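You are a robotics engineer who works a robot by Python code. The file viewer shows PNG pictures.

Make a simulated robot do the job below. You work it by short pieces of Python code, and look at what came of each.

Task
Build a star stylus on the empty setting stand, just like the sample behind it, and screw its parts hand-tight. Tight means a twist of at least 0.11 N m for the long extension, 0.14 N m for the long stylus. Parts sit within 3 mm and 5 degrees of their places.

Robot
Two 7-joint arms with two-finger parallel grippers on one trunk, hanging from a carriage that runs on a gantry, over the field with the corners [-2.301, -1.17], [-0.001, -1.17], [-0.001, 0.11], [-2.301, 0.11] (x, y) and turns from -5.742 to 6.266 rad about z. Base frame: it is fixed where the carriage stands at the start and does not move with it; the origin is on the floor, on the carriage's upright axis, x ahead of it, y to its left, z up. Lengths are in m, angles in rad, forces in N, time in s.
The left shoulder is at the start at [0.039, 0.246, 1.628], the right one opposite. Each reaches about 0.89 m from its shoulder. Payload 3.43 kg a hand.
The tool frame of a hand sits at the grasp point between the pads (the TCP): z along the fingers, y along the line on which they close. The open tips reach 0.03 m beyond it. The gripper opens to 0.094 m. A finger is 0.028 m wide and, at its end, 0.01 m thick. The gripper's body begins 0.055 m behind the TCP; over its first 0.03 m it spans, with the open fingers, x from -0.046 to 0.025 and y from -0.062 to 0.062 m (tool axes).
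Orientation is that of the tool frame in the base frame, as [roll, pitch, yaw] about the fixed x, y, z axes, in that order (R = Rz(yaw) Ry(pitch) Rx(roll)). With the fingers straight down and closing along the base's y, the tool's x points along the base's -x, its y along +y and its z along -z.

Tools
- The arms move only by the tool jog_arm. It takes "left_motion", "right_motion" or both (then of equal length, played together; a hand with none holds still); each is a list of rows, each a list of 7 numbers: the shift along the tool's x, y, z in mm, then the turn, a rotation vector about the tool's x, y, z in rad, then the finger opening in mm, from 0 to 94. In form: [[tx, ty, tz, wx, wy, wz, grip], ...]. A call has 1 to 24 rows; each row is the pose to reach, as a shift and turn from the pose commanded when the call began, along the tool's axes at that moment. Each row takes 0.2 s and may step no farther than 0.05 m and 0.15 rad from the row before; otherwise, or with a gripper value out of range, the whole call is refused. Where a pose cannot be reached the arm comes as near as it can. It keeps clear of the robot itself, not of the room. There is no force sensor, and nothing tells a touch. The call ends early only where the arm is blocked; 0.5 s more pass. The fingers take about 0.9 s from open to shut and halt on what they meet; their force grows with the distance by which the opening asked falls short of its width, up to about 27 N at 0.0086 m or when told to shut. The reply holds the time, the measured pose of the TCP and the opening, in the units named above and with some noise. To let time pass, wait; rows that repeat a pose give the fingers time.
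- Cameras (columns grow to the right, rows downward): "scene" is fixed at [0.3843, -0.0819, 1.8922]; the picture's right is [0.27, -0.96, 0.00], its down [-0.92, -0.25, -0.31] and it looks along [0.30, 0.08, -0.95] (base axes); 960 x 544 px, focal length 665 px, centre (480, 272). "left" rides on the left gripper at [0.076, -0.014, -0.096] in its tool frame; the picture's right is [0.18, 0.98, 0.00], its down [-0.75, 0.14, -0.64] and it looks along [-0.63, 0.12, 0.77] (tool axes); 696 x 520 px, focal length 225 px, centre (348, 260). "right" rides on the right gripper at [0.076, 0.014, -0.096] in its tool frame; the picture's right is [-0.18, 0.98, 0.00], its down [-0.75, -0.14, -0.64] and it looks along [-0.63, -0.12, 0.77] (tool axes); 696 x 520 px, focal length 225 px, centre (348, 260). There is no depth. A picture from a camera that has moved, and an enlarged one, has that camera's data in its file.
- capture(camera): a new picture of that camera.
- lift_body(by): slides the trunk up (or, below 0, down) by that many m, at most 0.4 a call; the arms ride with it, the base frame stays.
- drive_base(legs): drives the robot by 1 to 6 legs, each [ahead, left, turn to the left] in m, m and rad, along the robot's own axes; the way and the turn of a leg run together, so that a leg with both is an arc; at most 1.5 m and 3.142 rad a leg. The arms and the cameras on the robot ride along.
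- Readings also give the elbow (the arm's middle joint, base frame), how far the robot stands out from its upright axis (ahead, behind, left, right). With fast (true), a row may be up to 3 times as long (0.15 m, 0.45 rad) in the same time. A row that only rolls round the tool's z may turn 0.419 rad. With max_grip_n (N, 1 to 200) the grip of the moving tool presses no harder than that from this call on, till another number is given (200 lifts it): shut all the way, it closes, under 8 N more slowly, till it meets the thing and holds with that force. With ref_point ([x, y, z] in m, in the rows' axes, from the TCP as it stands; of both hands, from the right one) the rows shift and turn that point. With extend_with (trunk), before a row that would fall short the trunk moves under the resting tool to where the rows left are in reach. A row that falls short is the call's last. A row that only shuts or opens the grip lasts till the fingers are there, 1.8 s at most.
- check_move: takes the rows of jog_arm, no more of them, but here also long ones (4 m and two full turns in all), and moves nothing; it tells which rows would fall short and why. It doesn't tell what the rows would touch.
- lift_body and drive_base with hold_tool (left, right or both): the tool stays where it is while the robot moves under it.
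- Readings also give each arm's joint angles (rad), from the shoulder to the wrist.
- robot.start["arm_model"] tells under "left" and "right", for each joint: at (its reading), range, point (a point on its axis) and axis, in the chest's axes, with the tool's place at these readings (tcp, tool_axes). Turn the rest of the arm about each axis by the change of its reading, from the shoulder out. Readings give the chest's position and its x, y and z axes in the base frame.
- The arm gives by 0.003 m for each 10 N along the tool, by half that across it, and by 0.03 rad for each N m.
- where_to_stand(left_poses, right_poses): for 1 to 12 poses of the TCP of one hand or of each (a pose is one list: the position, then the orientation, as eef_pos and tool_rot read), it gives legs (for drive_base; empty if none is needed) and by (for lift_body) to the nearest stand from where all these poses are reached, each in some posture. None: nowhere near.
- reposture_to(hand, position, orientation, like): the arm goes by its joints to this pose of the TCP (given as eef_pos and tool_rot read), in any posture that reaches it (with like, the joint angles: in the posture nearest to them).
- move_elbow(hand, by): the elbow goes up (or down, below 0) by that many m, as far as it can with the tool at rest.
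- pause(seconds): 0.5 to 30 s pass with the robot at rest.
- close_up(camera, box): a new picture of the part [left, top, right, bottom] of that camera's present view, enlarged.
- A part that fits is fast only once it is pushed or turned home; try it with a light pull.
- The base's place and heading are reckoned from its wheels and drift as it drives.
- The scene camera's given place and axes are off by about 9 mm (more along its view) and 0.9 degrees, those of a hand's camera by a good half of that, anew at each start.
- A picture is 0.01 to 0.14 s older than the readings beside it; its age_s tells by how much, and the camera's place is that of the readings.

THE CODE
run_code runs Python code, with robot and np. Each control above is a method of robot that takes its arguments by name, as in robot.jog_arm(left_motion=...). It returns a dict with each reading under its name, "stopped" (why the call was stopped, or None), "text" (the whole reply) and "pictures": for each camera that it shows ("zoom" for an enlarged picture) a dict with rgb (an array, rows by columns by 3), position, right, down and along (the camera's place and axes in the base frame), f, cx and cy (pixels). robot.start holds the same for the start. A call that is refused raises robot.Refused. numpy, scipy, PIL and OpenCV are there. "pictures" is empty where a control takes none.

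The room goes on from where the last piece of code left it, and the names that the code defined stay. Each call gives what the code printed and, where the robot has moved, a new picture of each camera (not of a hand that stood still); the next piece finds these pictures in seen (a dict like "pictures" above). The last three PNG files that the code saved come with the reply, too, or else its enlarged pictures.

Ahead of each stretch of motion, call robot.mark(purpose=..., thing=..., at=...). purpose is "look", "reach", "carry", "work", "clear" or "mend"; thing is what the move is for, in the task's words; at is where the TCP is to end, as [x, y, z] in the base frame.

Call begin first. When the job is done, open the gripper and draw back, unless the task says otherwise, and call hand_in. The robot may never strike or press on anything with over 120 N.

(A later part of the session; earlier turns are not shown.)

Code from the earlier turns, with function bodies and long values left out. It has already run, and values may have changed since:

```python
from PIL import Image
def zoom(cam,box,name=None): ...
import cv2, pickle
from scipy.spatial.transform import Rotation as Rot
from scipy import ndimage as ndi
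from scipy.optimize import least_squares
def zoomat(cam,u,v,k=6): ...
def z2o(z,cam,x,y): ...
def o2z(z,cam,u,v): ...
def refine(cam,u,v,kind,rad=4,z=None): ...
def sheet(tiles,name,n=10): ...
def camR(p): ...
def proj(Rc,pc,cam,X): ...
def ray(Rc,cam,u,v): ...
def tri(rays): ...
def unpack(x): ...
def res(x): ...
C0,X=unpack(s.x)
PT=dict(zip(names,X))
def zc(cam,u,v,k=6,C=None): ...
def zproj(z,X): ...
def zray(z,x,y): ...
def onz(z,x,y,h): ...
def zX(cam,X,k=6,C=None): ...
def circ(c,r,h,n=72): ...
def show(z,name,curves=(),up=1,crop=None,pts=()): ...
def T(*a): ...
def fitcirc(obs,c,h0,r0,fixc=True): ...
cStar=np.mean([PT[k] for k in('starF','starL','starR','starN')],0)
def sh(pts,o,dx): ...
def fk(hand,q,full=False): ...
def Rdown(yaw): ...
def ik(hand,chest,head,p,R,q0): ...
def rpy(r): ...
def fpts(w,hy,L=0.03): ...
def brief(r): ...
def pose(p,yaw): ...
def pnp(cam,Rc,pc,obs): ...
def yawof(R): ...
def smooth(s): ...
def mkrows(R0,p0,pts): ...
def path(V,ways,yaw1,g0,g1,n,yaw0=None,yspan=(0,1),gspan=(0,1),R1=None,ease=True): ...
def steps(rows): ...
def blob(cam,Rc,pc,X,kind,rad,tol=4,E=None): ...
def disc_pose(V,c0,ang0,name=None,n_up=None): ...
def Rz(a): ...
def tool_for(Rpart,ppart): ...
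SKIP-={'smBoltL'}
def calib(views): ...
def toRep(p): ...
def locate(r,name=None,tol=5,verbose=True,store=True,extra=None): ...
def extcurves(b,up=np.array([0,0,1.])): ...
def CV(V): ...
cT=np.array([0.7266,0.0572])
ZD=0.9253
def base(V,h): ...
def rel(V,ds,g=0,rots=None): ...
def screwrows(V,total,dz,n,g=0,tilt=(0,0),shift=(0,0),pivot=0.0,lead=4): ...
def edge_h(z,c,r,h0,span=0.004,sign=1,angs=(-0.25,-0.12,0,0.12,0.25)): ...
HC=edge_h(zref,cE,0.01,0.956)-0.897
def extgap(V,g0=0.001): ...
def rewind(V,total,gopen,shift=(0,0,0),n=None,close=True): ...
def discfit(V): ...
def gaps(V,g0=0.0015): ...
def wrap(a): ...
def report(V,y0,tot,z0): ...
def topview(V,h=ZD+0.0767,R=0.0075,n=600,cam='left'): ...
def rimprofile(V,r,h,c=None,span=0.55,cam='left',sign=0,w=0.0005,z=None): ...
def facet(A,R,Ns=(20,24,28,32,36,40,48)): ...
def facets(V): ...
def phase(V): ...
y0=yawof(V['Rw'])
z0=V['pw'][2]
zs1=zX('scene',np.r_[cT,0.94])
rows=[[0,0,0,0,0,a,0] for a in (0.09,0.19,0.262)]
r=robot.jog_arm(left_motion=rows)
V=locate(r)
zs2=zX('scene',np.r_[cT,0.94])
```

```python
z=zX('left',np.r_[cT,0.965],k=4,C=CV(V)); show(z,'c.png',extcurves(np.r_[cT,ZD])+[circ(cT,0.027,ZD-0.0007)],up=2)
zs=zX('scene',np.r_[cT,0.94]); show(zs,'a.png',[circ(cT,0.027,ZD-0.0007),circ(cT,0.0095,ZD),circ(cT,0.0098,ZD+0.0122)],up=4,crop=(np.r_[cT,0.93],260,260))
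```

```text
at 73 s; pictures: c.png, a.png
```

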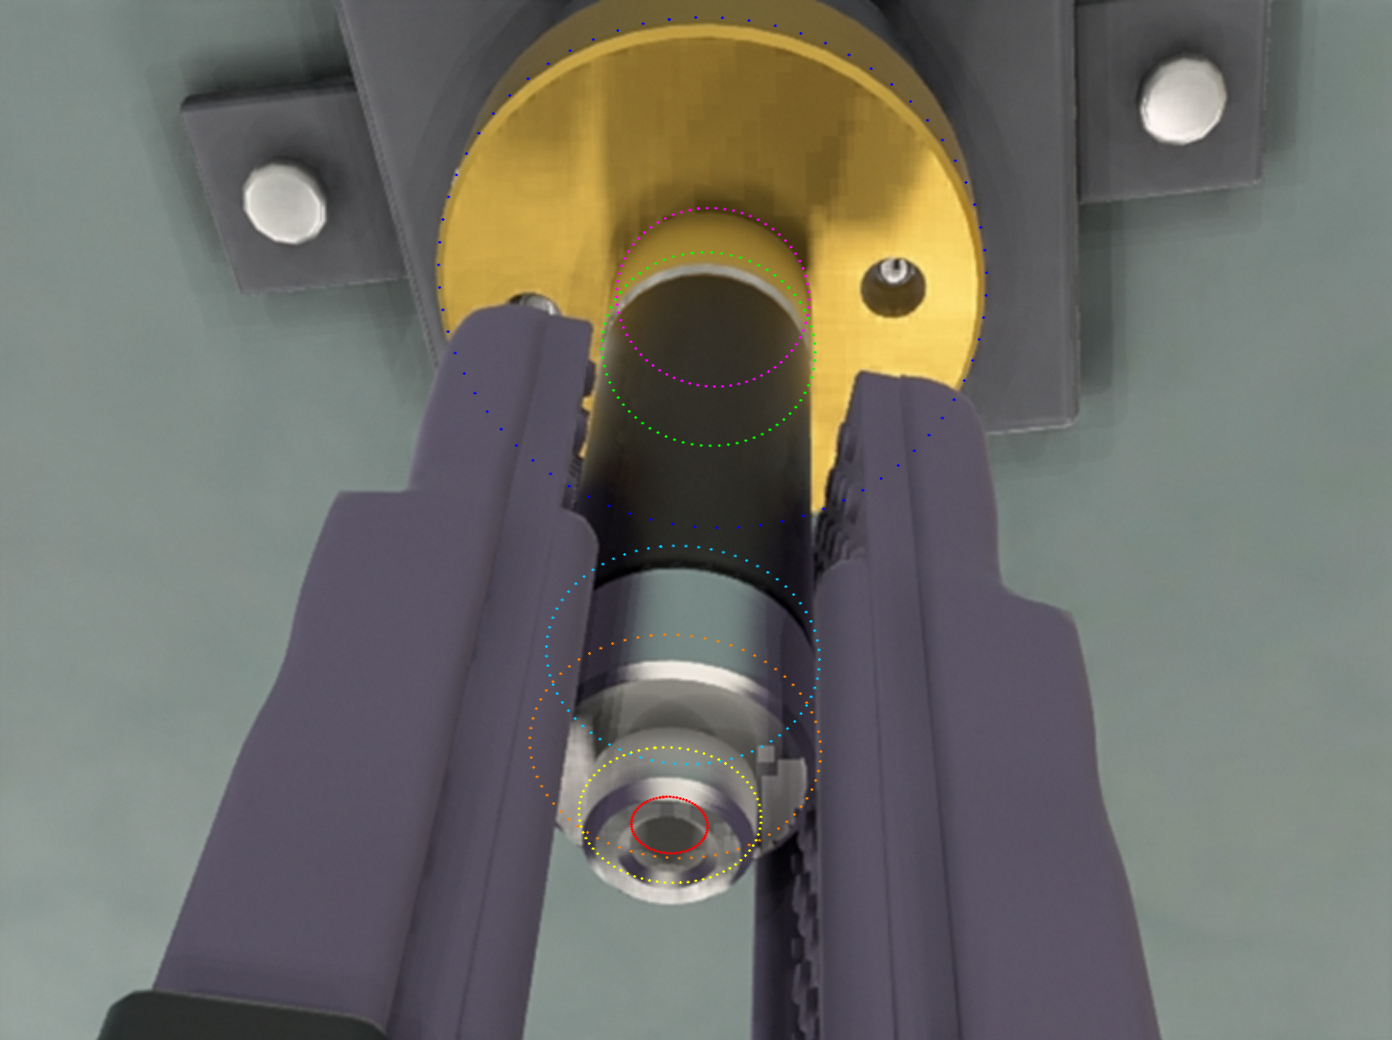

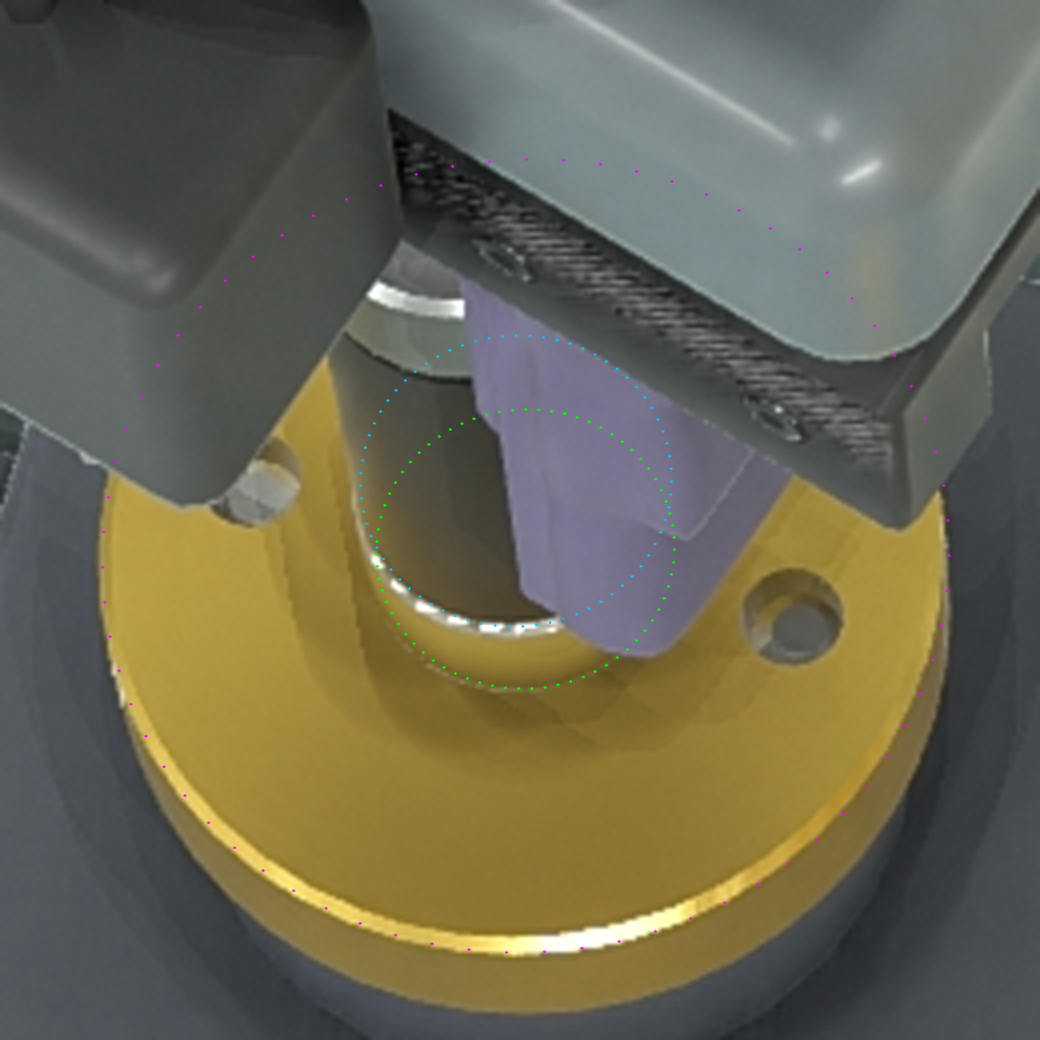

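```python
p0=V['pw']; y0=yawof(V['Rw'])-2*np.pi; aS=0.0119; yS=-np.pi/4+aS
top=np.r_[cStar[:2],1.125]
pts=[(p0,V['Rw'],44)]
n=21
for i in range(1,n+1):
    s=i/n; e=0.5*smooth(s)+0.5*s
    cp=np.array([p0,p0+[0,0,0.10],p0+[0,0,0.13],top]); c=cp.copy()
    while len(c)>1: c=c[:-1]*(1-e)+c[1:]*e
    ty=0.15*smooth(s)+0.85*s
    pts.append((c[0],Rdown(y0+(yS-y0)*ty),44))
rows=mkrows(V['Rw'],V['pw'],pts); print(steps(rows)); print(np.array([p[0]-np.r_[cT,0.03] for p in pts])); print(robot.check_move(left_motion=rows)['text'])
```

```text
(np.float64(18.7), 0.137)
[[ 0.0001 -0.0002  0.9615]
 [ 0.0001 -0.0002  0.9695]
 [ 0.0001 -0.0001  0.9789]
 [ 0.0002 -0.      0.9893]
 [ 0.0004  0.0002  1.0002]
 [ 0.0009  0.0008  1.0114]
 [ 0.0018  0.0018  1.0225]
 [ 0.0033  0.0033  1.0331]
 [ 0.0056  0.0058  1.0432]
 [ 0.0088  0.0092  1.0524]
 [ 0.0131  0.0139  1.0607]
 [ 0.0187  0.0199  1.068 ]
 [ 0.0257  0.0274  1.0743]
 [ 0.034   0.0363  1.0795]
 [ 0.0438  0.0468  1.0838]
 [ 0.0547  0.0585  1.0872]
 [ 0.0666  0.0713  1.0898]
 [ 0.079   0.0847  1.0918]
 [ 0.0917  0.0983  1.0931]
 [ 0.1041  0.1116  1.0941]
 [ 0.1155  0.1239  1.0947]
 [ 0.1254  0.1345  1.095 ]]
every row is in reach
at 73 s; pictures: scene
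```

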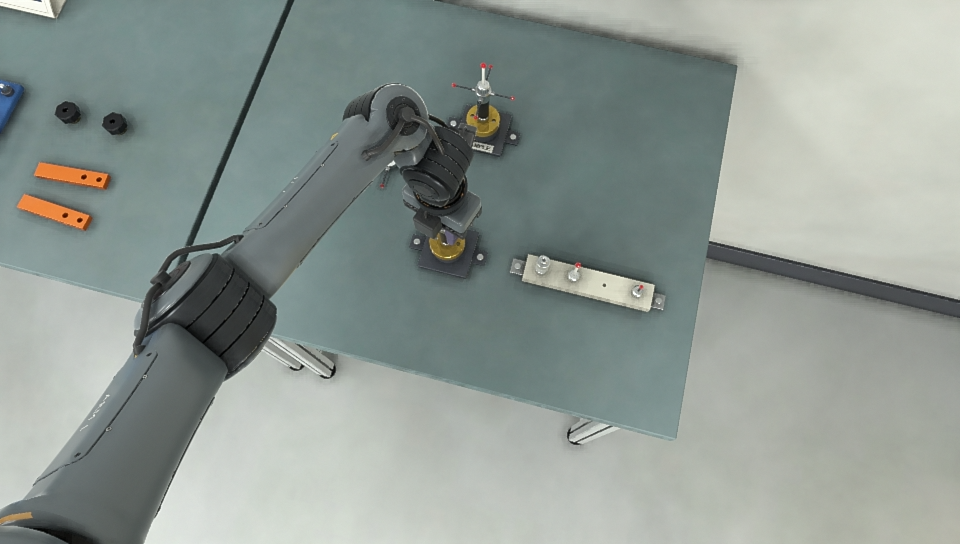

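```python
robot.mark(purpose='clear',thing='long extension',at=toRep(pts[7][0]))
r=robot.jog_arm(left_motion=rows[:1]); brief(r)
V1=locate(r); print('released: gap',gaps(V1,0.0005),'yaw change',wrap(yawof(V1['Rw'])-yawof(V['Rw'])))
z=zX('left',np.r_[cT,0.965],k=4,C=CV(V1)); show(z,'b.png',extcurves(np.r_[cT,ZD])+[circ(cT,0.027,ZD-0.0007)],up=1.5)
robot.mark(purpose='reach',thing='star with four arms',at=toRep(np.r_[cStar[:2],0.914]))
r=robot.jog_arm(left_motion=rows[1:]); brief(r)
V=locate(r)
zs=zX('scene',np.r_[cT,0.96]); show(zs,'a.png',extcurves(np.r_[cT,ZD])+[circ(cT,0.027,ZD-0.0007)],up=3,crop=(np.r_[cT,0.95],320,340))
```

```text
stopped None t 73.5 pos [0.7248, 0.0601, 0.9895] rot [-3.141, 0.0, -0.314] grip 0.0446 
 q [0.424, 0.756, -0.005, 0.829, -1.339, -0.871, -1.714] chest [-0.0008, 0.0001, 1.5095] base [-0.0015, -0.0032, -0.836]
resid {'longBall': [0.03, 0.09], 'rkBoltL': [-0.04, -0.1], 'stBoltL': [0.08, -0.06], 'stBoltR': [-0.02, -0.04], 'starL': [-0.0, 0.08], 'starN': [0.01, -0.03], 'twoA': [-0.01, 0.04], 'twoB': [-0.06, -0.05]}
tcp in W [0.7263 0.0571 0.9913] yaw 2.8261 tilt [-0.0002 -0.0017] vs reading [-0.0028 -0.0002  0.0005 -0.0003 -0.0003  0.0009] sd [0.0004 0.0005 0.0002 0.0001 0.0001 0.    ]
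released: gap [ 0.34 -0.02] yaw change -0.001846445478421721
stopped None t 78.3 pos [0.8498, 0.1954, 1.1231] rot [-3.136, -0.002, 2.368] grip 0.0446 
 q [1.063, 0.962, 0.101, 0.038, -0.918, -1.169, 0.007] chest [-0.0013, 0.0001, 1.5075] base [-0.0016, -0.0032, -0.836]
resid {'longBall': [-0.1, -0.04], 'rkBoltL': [0.06, 0.06], 'shortBall': [0.02, 0.01], 'smBoltL': [0.06, -0.01], 'smL': [-0.01, -0.04], 'stBoltL': [-0.03, 0.13], 'starF': [0.07, 0.1], 'starL': [0.04, -0.11], 'starN': [-0.03, 0.01], 'starR': [0.0, -0.02], 'smF': [-0.08, -0.03]}
tcp in W [0.8521 0.1907 1.1246] yaw -0.7741 tilt [-0.0008  0.0032] vs reading [-0.0002 -0.0009  0.0016  0.0003 -0.0015  0.0001] sd [0.0006 0.001  0.0003 0.0003 0.0001 0.0002]
at 78 s; pictures: scene, left, b.png, a.png
```

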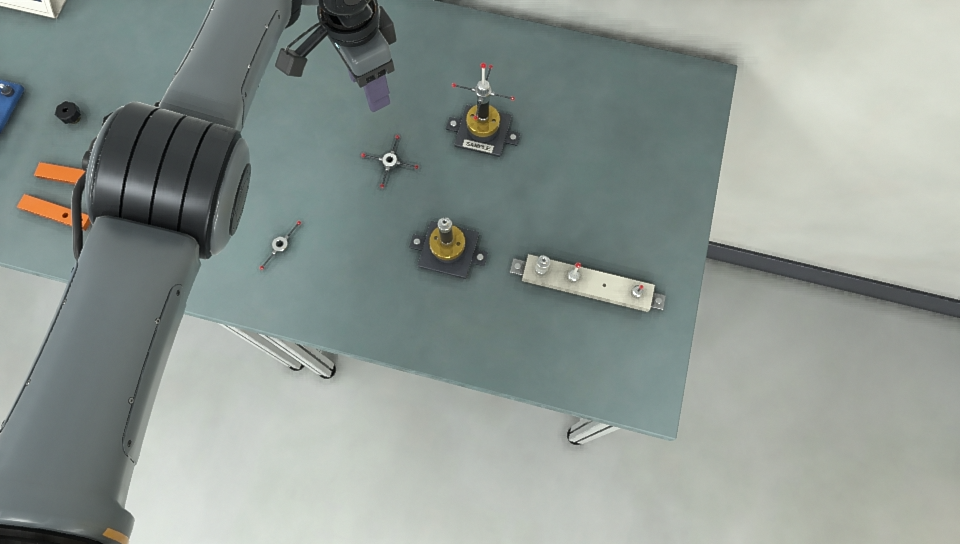

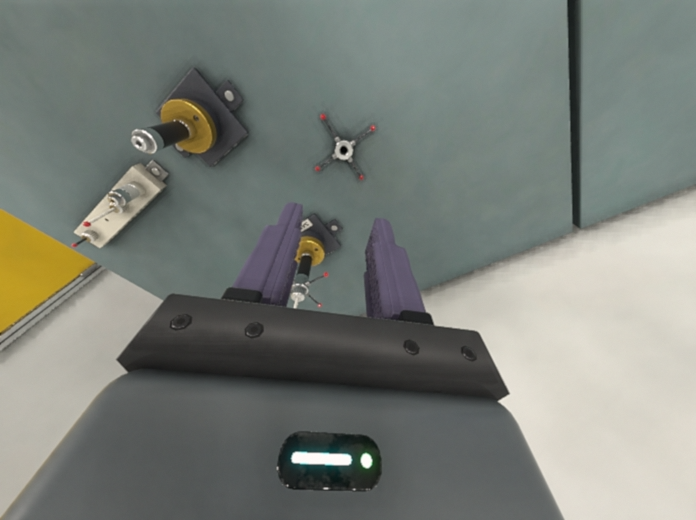

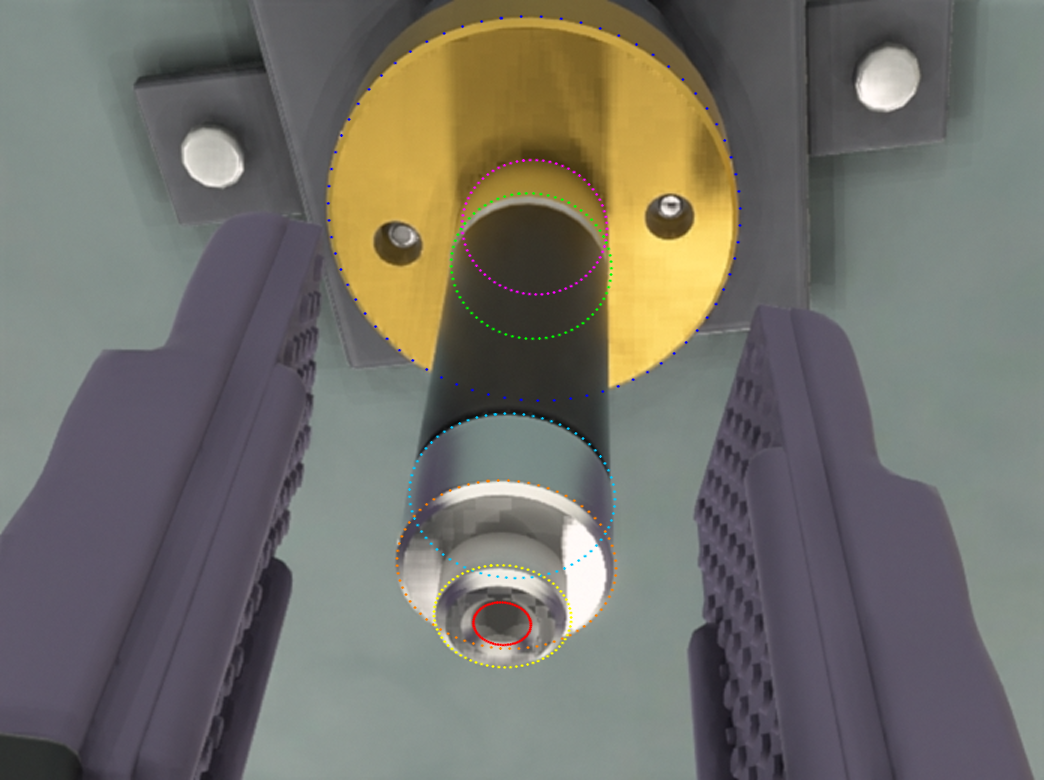

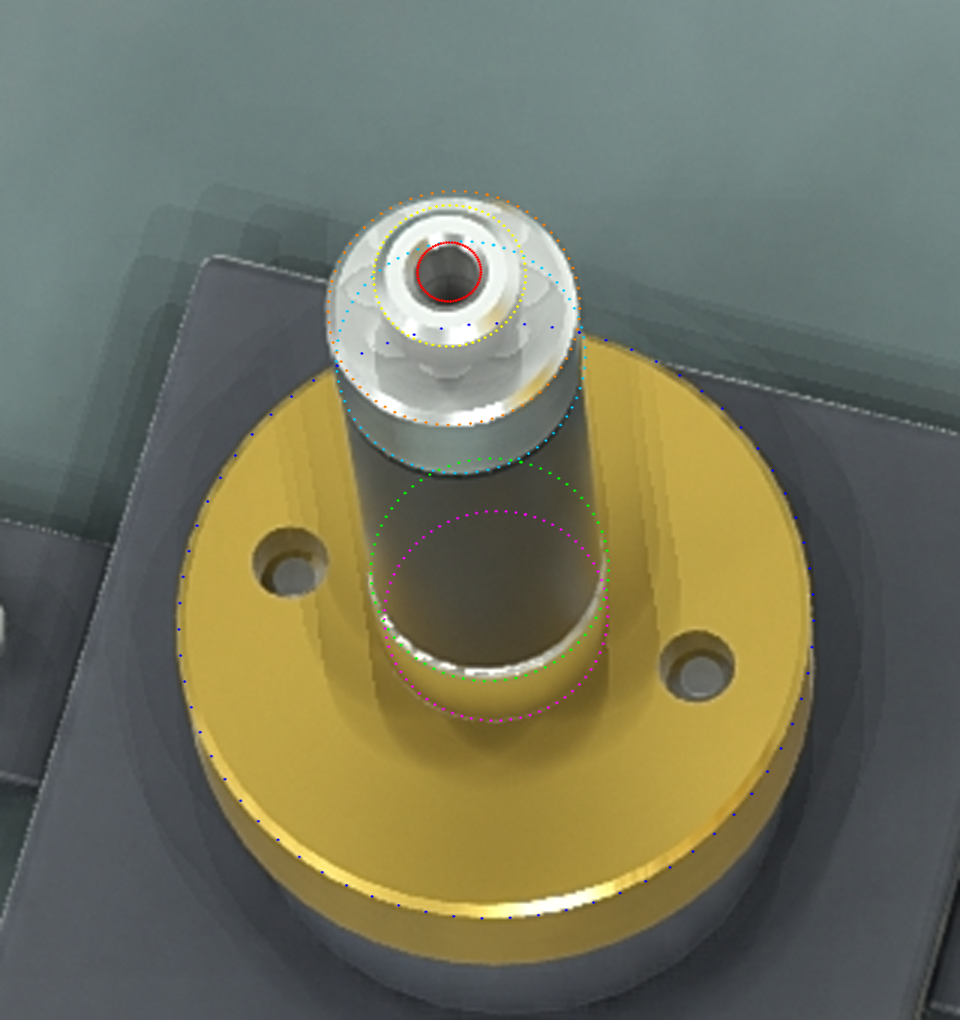

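```python
print(robot.check_move(left_motion=[[0,0,10,0,0,0,44],[0,0,20,0,0,0,44],[0,0,26,0,0,0,44]])['text'])
r=robot.lift_body(by=-0.192); brief(r)
V=locate(r,'a.png')
cs_=cStar.copy(); z=zX('left',cs_,k=3,C=CV(V)); show(z,'c.png',[circ(cs_,0.012,0.8932),circ(cs_,0.006,0.894),circ(cs_,0.012,0.881)],up=2)
```

```text
every row is in reach
stopped None t 81.2 pos [0.8517, 0.195, 0.9316] rot [-3.14, -0.001, 2.366] grip 0.0446 
 q [1.061, 0.96, 0.098, 0.038, -0.911, -1.164, 0.002] chest [-0.0006, 0.0001, 1.3169] base [-0.0015, -0.0032, -0.836]
resid {'stBoltL': [0.01, -0.0], 'starL': [0.04, -0.06], 'starN': [-0.05, 0.07]}
tcp in W [0.8535 0.1907 0.9334] yaw -0.7754 tilt [0.0016 0.0005] vs reading [ 0.     -0.      0.0023 -0.0003 -0.0015  0.0004] sd [0.0011 0.0011 0.0005 0.0001 0.0001 0.0001]
at 81 s; pictures: scene, right, left, a.png, c.png
```

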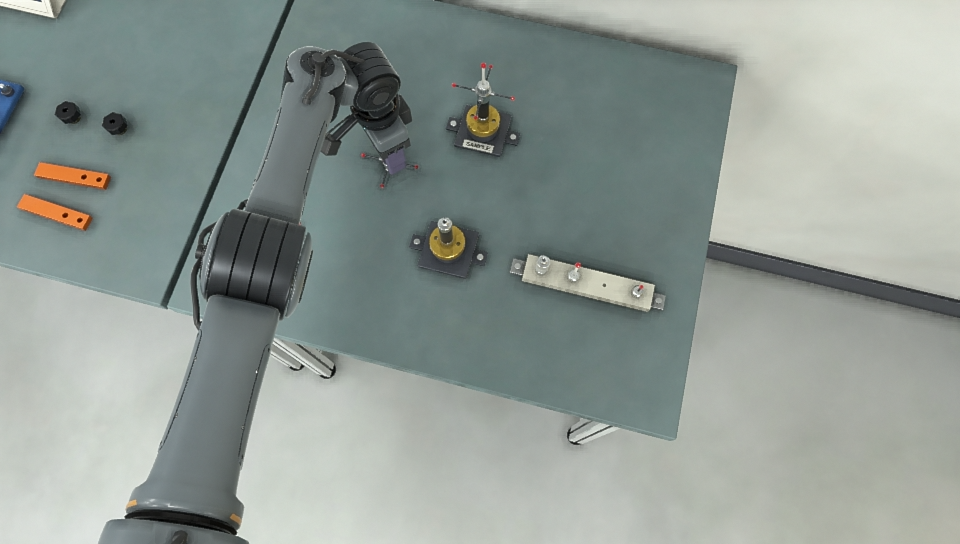

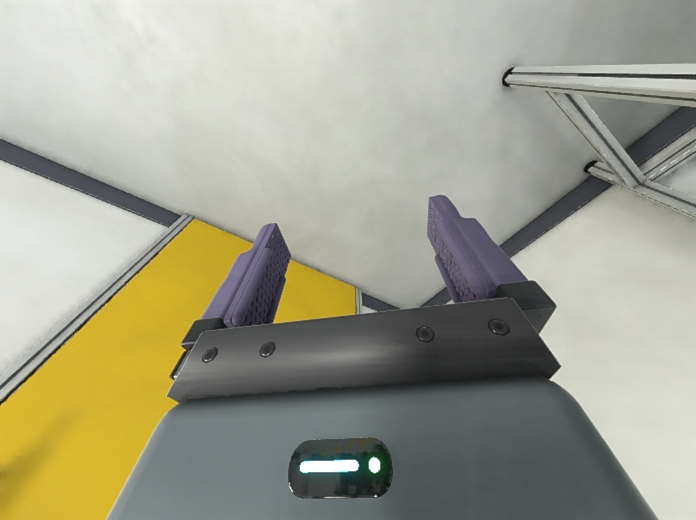

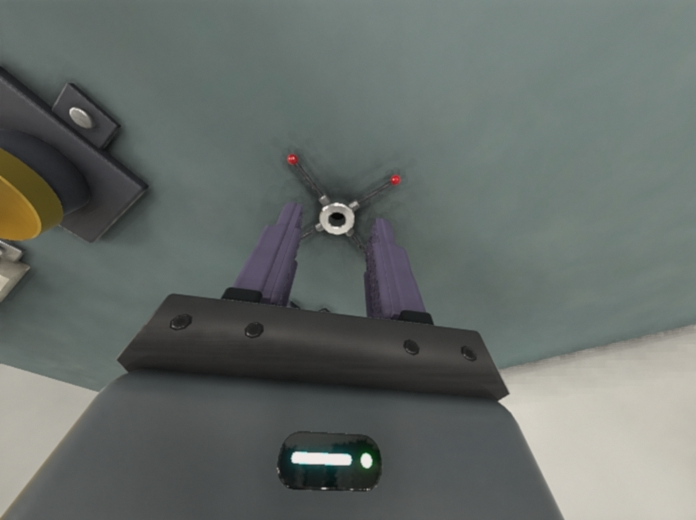

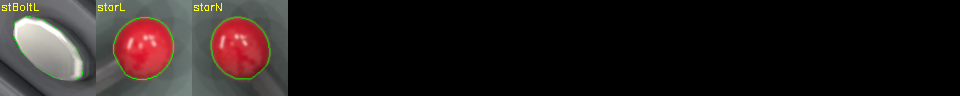

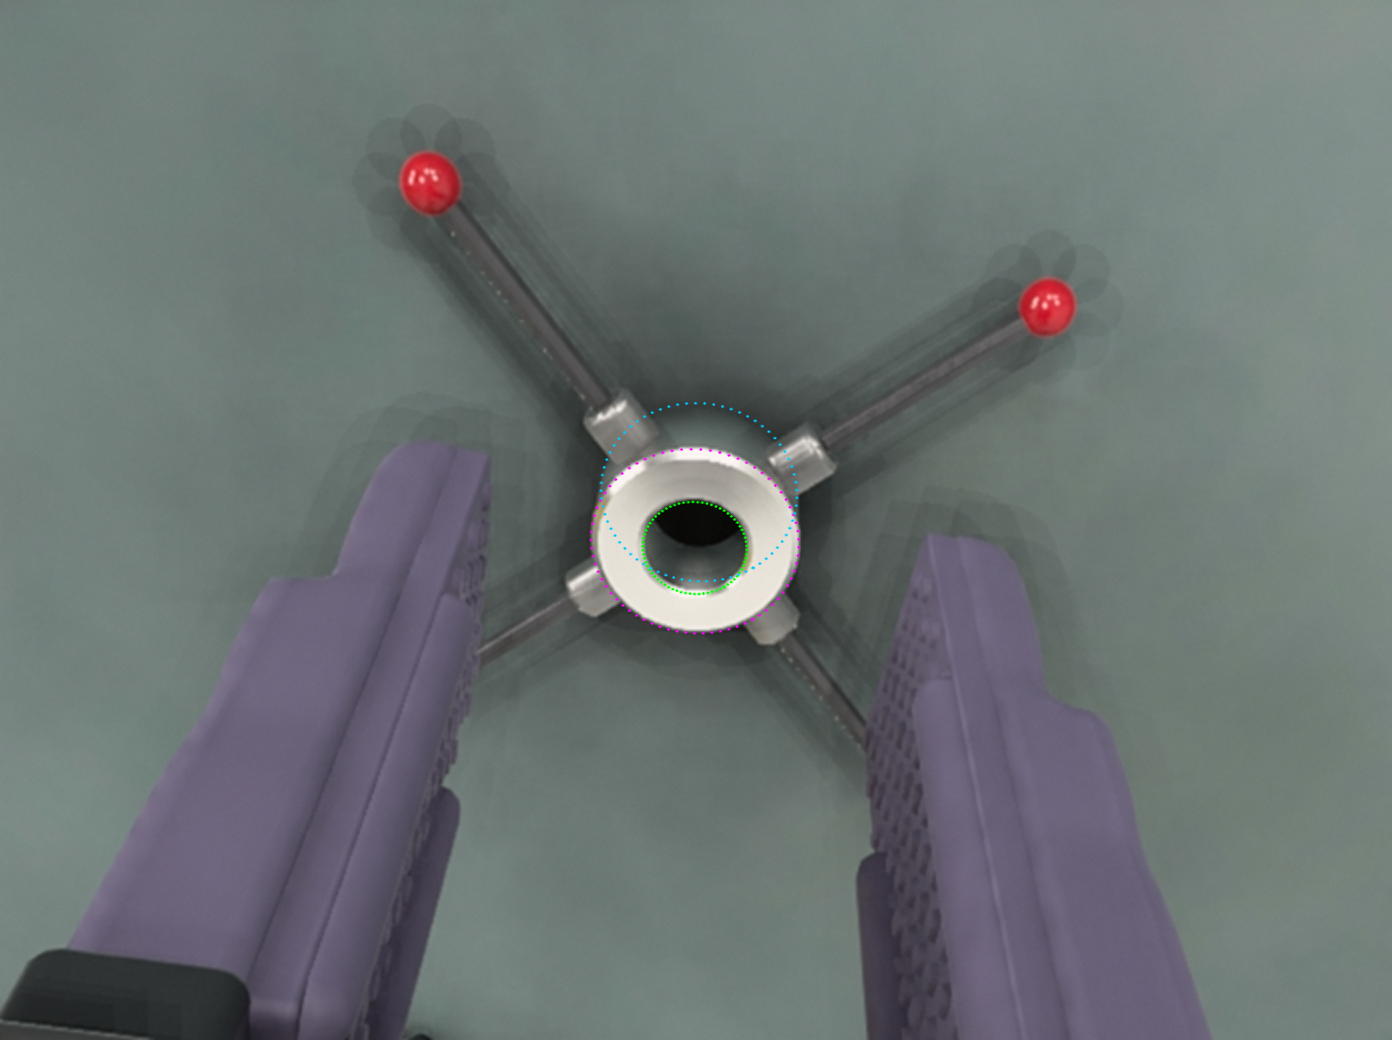

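```python
G=np.r_[cStar[:2],0.9138]; R1=Rdown(yS)
pts=path(V,[G+[0,0,0.008],G],yS,44,44,4,R1=R1)+[(G,R1,0)]
r=robot.jog_arm(left_motion=mkrows(V['Rw'],V['pw'],pts),max_grip_n=8); brief(r)
SKIP|={'starF','starL','starR','starN'}
V=locate(r,'a.png')
z=zX('left',cs_,k=2.5,C=CV(V)); show(z,'c.png',[circ(cs_,0.012,0.8932),circ(cs_,0.006,0.894),circ(cs_,0.012,0.881)],up=2,pts=[PT[k] for k in('starF','starL','starR','starN')])
```

```text
stopped None t 83.7 pos [0.8485, 0.1969, 0.9126] rot [-3.139, -0.001, 2.366] grip 0.0315 
 q [0.93, 0.934, 0.255, 0.133, -0.852, -1.213, -0.054] chest [-0.0007, 0.0001, 1.3172] base [-0.0015, -0.0032, -0.836]
resid {}
tcp in W [0.8507 0.1941 0.9139] yaw -0.7777 tilt [0.0009 0.0013] vs reading [0. 0. 0. 0. 0. 0.] sd [0.0012 0.0012 0.0012 0.0012 0.0012 0.0012]
at 84 s; pictures: scene, left, c.png
```

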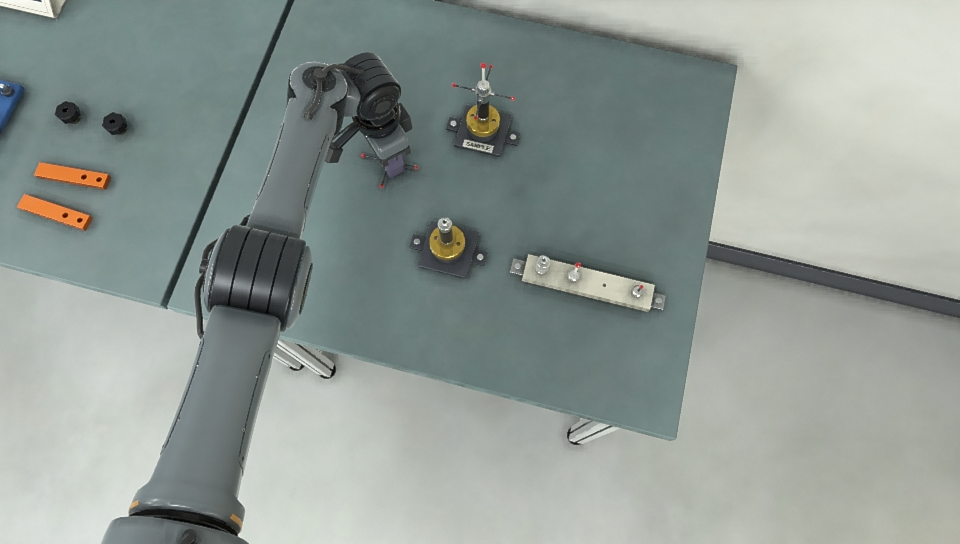

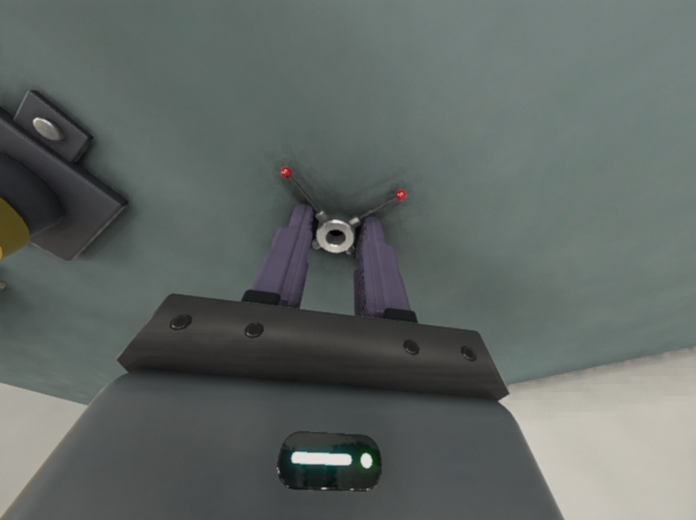

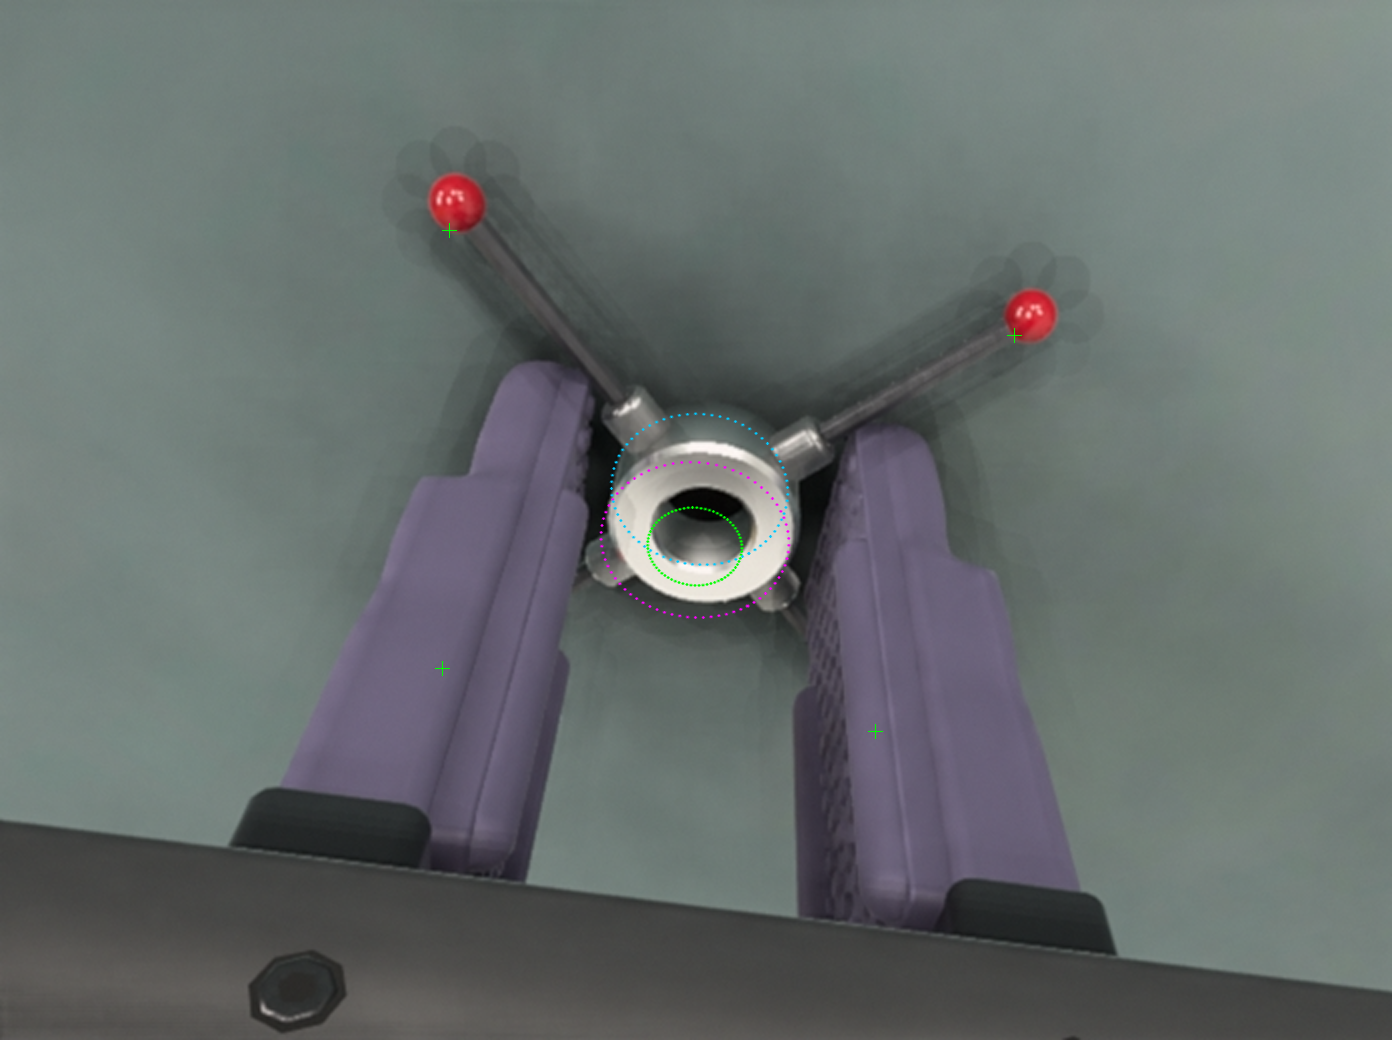

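```python
robot.mark(purpose='carry',thing='star onto the long extension',at=toRep([cT[0],cT[1],1.028]))
r=robot.lift_body(by=0.185); brief(r)
V=locate(r,'a.png')
def starpts(c,R): return np.array([c+R@np.array(d)*0.0461 for d in ((1,0,0),(0,1,0),(-1,0,0),(0,-1,0))])
def starcurves(c,R): return [circ([0,0],rr,h)@R.T+c for rr,h in ((0.012,0.0053),(0.006,0.006),(0.012,-0.0065))]
def radial(z,c,R,r,h,angs,sign,w=0.0009):
    g=cv2.GaussianBlur(z['rgb'].astype(np.float32).mean(2),(0,0),0.8); out=[]; rs=np.arange(r-w,r+w,0.00001)
    for a in angs:
        q=zproj(z,np.c_[rs*np.cos(a),rs*np.sin(a),np.full(len(rs),h)]@R.T+c)
        d=sign*np.gradient(ndi.gaussian_filter1d(ndi.map_coordinates(g,[q[:,1]-0.5,q[:,0]-0.5],order=3,mode='nearest'),5)); out.append(q[np.argmax(d)])
    return np.array(out)
heldS={'R':Rdown(-np.pi/4).T,'p':np.array([0,0,0.0259])}
def starfit(V,use_scene=True,name='c.png'):
    R=V['Rw']@heldS['R']; c=V['pw']+V['Rw']@heldS['p']
    for it in range(2):
        O=[]
        for cam,(Rc,pc) in (('left',(V['Rc'],V['pc'])),('scene',C0['scene'])):
            if cam=='scene' and not use_scene: continue
            for i,X in enumerate(starpts(c,R)):
                b=blob(cam,Rc,pc,X,'red',0.00275,tol=4 if it==0 else 2)
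                if b is not None: O.append((cam,Rc,pc,i,b[0]))
        def f(x):
            Rr=Rot.from_rotvec(x[3:]).as_matrix()@R; P=starpts(c+x[:3],Rr)
            return np.r_[np.concatenate([(proj(Rc,pc,cam,P[i])[0]-u)/0.08 for cam,Rc,pc,i,u in O]),x[3:5]/0.01,x[:3]/0.003]
        s=least_squares(f,np.zeros(6),x_scale=1e-3); c=c+s.x[:3]; R=Rot.from_rotvec(s.x[3:]).as_matrix()@R
    print([(o[0],o[3]) for o in O],np.round(s.fun[:-5]*0.08,2),'sd',np.sqrt(np.diag(np.linalg.inv(s.jac.T@s.jac))))
    print('star',c,Rot.from_matrix(R).as_euler('xyz'),'in tool',V['Rw'].T@(c-V['pw']))
    z=zX('left',c,k=4,C=CV(V)); show(z,name,starcurves(c,R),up=2,pts=list(starpts(c,R)))
    return c,R
c,R=starfit(V)
```

```text
stopped the arm was blocked (arm near the robot's body); the commanded pose is now the measured one t 86.2 pos [0.8491, 0.1944, 1.0637] rot [-3.139, 0.002, 2.368] grip 0.0314 
 q [0.941, 0.941, 0.243, 0.136, -0.883, -1.216, -0.024] chest [-0.0013, -0.0002, 1.463] base [-0.0016, -0.0032, -0.836]
resid {'longBall': [-0.1, 0.01], 'rkBoltL': [0.03, -0.04], 'shortBall': [0.07, 0.01], 'stBoltL': [0.0, 0.01]}
tcp in W [0.8516 0.1921 1.0654] yaw -0.7753 tilt [-0.0008 -0.0013] vs reading [ 0.0004 -0.0004  0.0004  0.0005  0.0008  0.0004] sd [0.001  0.0011 0.0004 0.0003 0.0002 0.0005]
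[('left', 1), ('left', 2), ('scene', 1), ('scene', 2), ('scene', 3)] [ 0.28 -0.25 -0.18 -0.31  0.51 -0.42  0.29 -0.45  0.54 -0.1 ] sd [0.     0.     0.0001 0.0034 0.0036 0.0014]
star [0.8512 0.1924 1.0395] [0.0034 0.0126 0.0073] in tool [ 0.0006 -0.0001  0.0258]
at 86 s; pictures: scene, right, left, a.png, c.png
```

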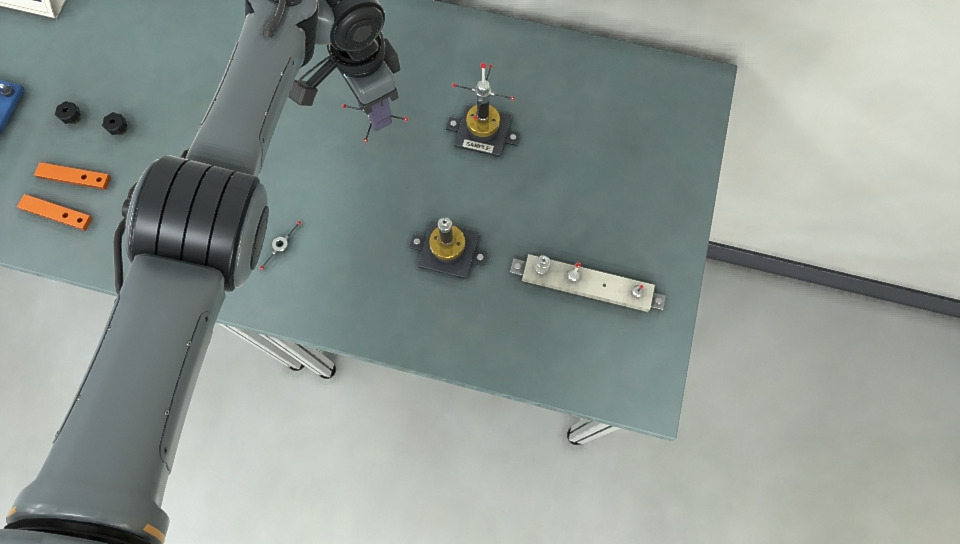

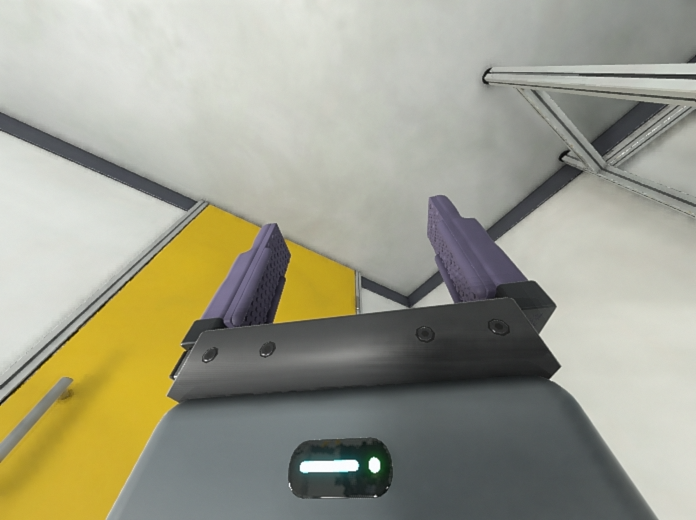

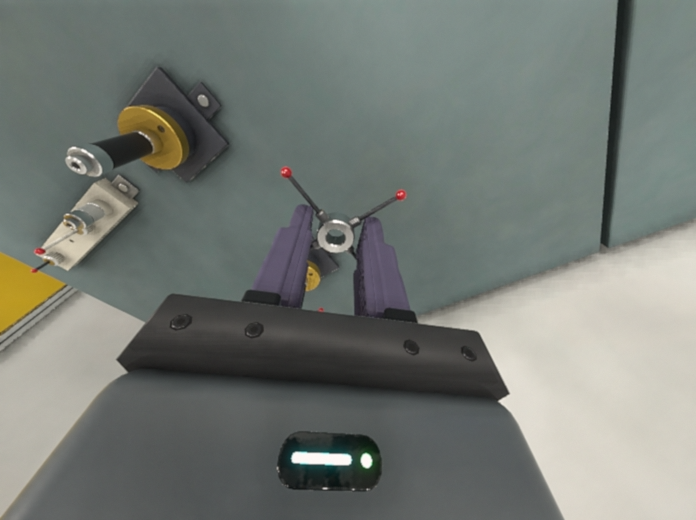

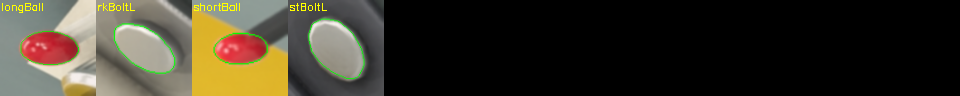

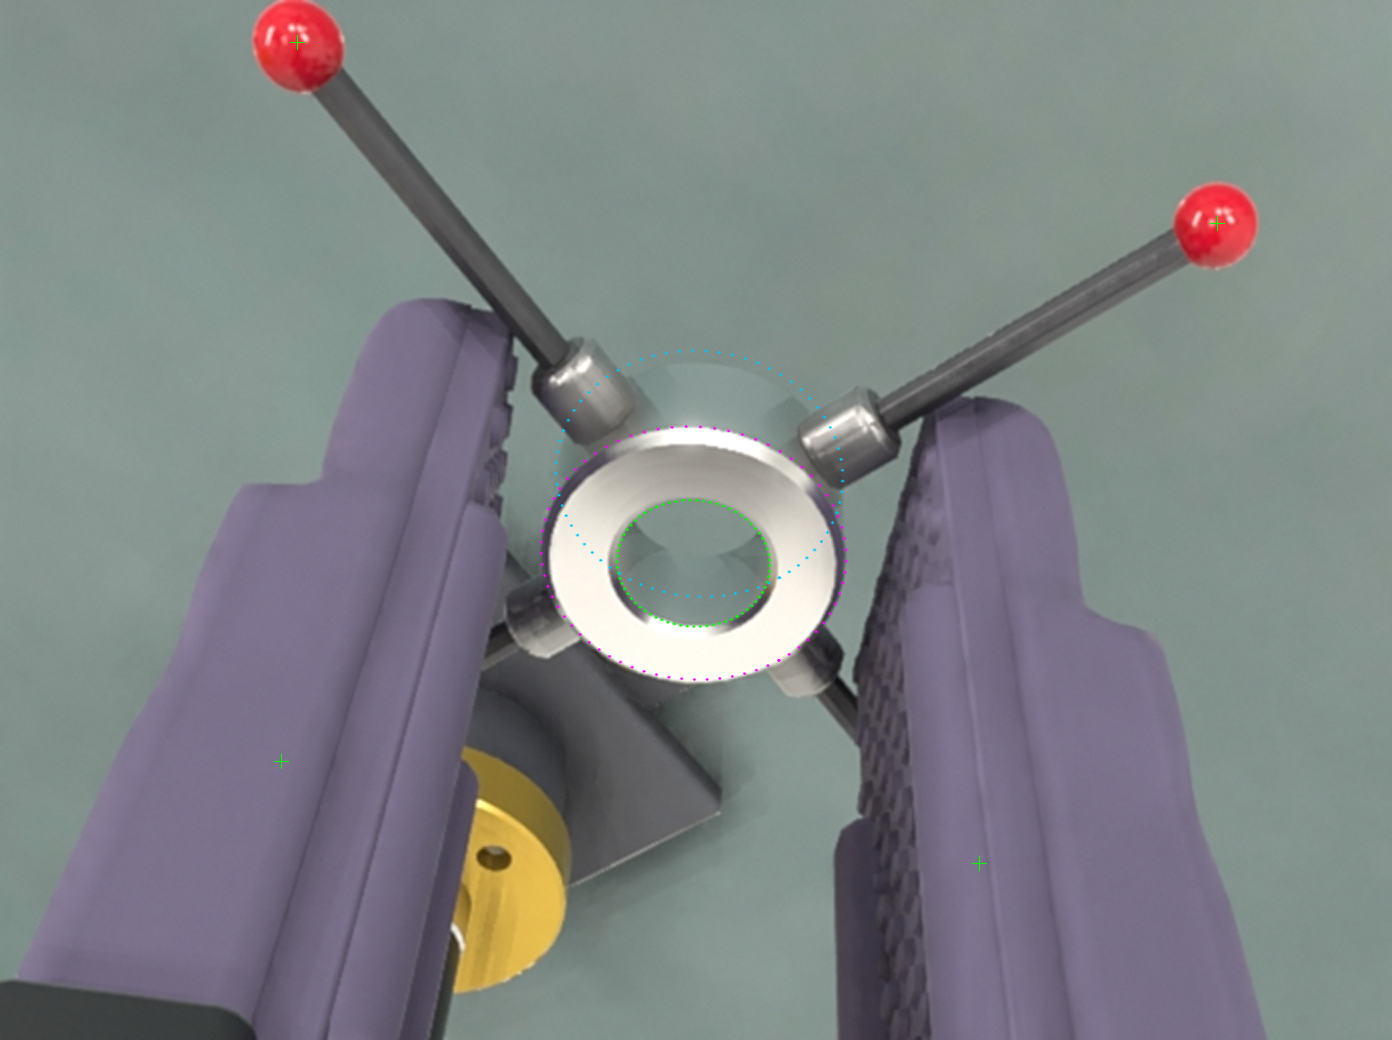

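```python
print(r['text'])
c,R=starfit(V,use_scene=False,name='b.png')
heldS={'R':V['Rw'].T@R,'p':V['Rw'].T@(c-V['pw'])}
cX=np.array([0.7265,0.0572]); ZS=ZD+0.07; ZTOP=ZD+0.0767
aT=-0.002
for k in (1,0,-1):
    R1=Rz(aT+k*np.pi/2)@heldS['R'].T; p1=np.r_[cX,ZTOP+0.007+0.008]-R1@heldS['p']
    pts=path(V,[V['pw']+[-0.03,-0.03,0.005],p1+[0,0,0.025],p1],yawof(R1),0,0,14,R1=R1,yspan=(0,0.9))
    rows=mkrows(V['Rw'],V['pw'],pts); print(k,yawof(R1),p1,steps(rows),robot.check_move(left_motion=rows)['text'])
```

```text
clock: 86.2
left_eef_pos: [0.8491, 0.1944, 1.0637]
left_tool_rot: [-3.139, 0.002, 2.368]
left_grip_width: 0.0314
left_joint angles: [0.941, 0.941, 0.243, 0.136, -0.883, -1.216, -0.024]
left_elbow: [0.5332, 0.1941, 1.3733]
right_eef_pos: [0.1538, -0.6362, 1.0421]
right_tool_rot: [-3.142, 0.002, 2.306]
right_grip_width: 0.0941
right_joint angles: [0.532, 0.145, -0.175, 1.248, 0.857, -1.852, -0.757]
right_elbow: [-0.0546, -0.3692, 1.189]
trunk travel left (down, up): [-0.615, 0.166]
robot x, y, heading: [-0.0016, -0.0032, -0.836]
stands out: [0.629, 0.094, 0.811, 0.376]
chest position: [-0.0013, -0.0002, 1.463]
chest axes: [[0.6719, -0.7407, 0.0005], [0.7407, 0.6719, 0.0001], [-0.0004, 0.0003, 1.0]]
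stopped: the arm was blocked (arm near the robot's body); the commanded pose is now the measured one
[('left', 1), ('left', 2)] [ 0.  0. -0. -0.] sd [0.0001 0.     0.0004 0.01   0.01   0.0039]
star [0.8515 0.1922 1.0395] [-0.0008 -0.0013  0.0096] in tool [ 0.0003 -0.      0.0259]
1 0.7839082572018774 [0.7267 0.0574 1.0429] (np.float64(22.9), 0.136) every row is in reach
0 -0.786888069593019 [0.7267 0.057  1.0429] (np.float64(23.0), 0.001) every row is in reach
-1 -2.3576843963879157 [0.7263 0.057  1.0429] (np.float64(23.0), 0.138) every row is in reach
at 86 s; pictures: scene, b.png
```

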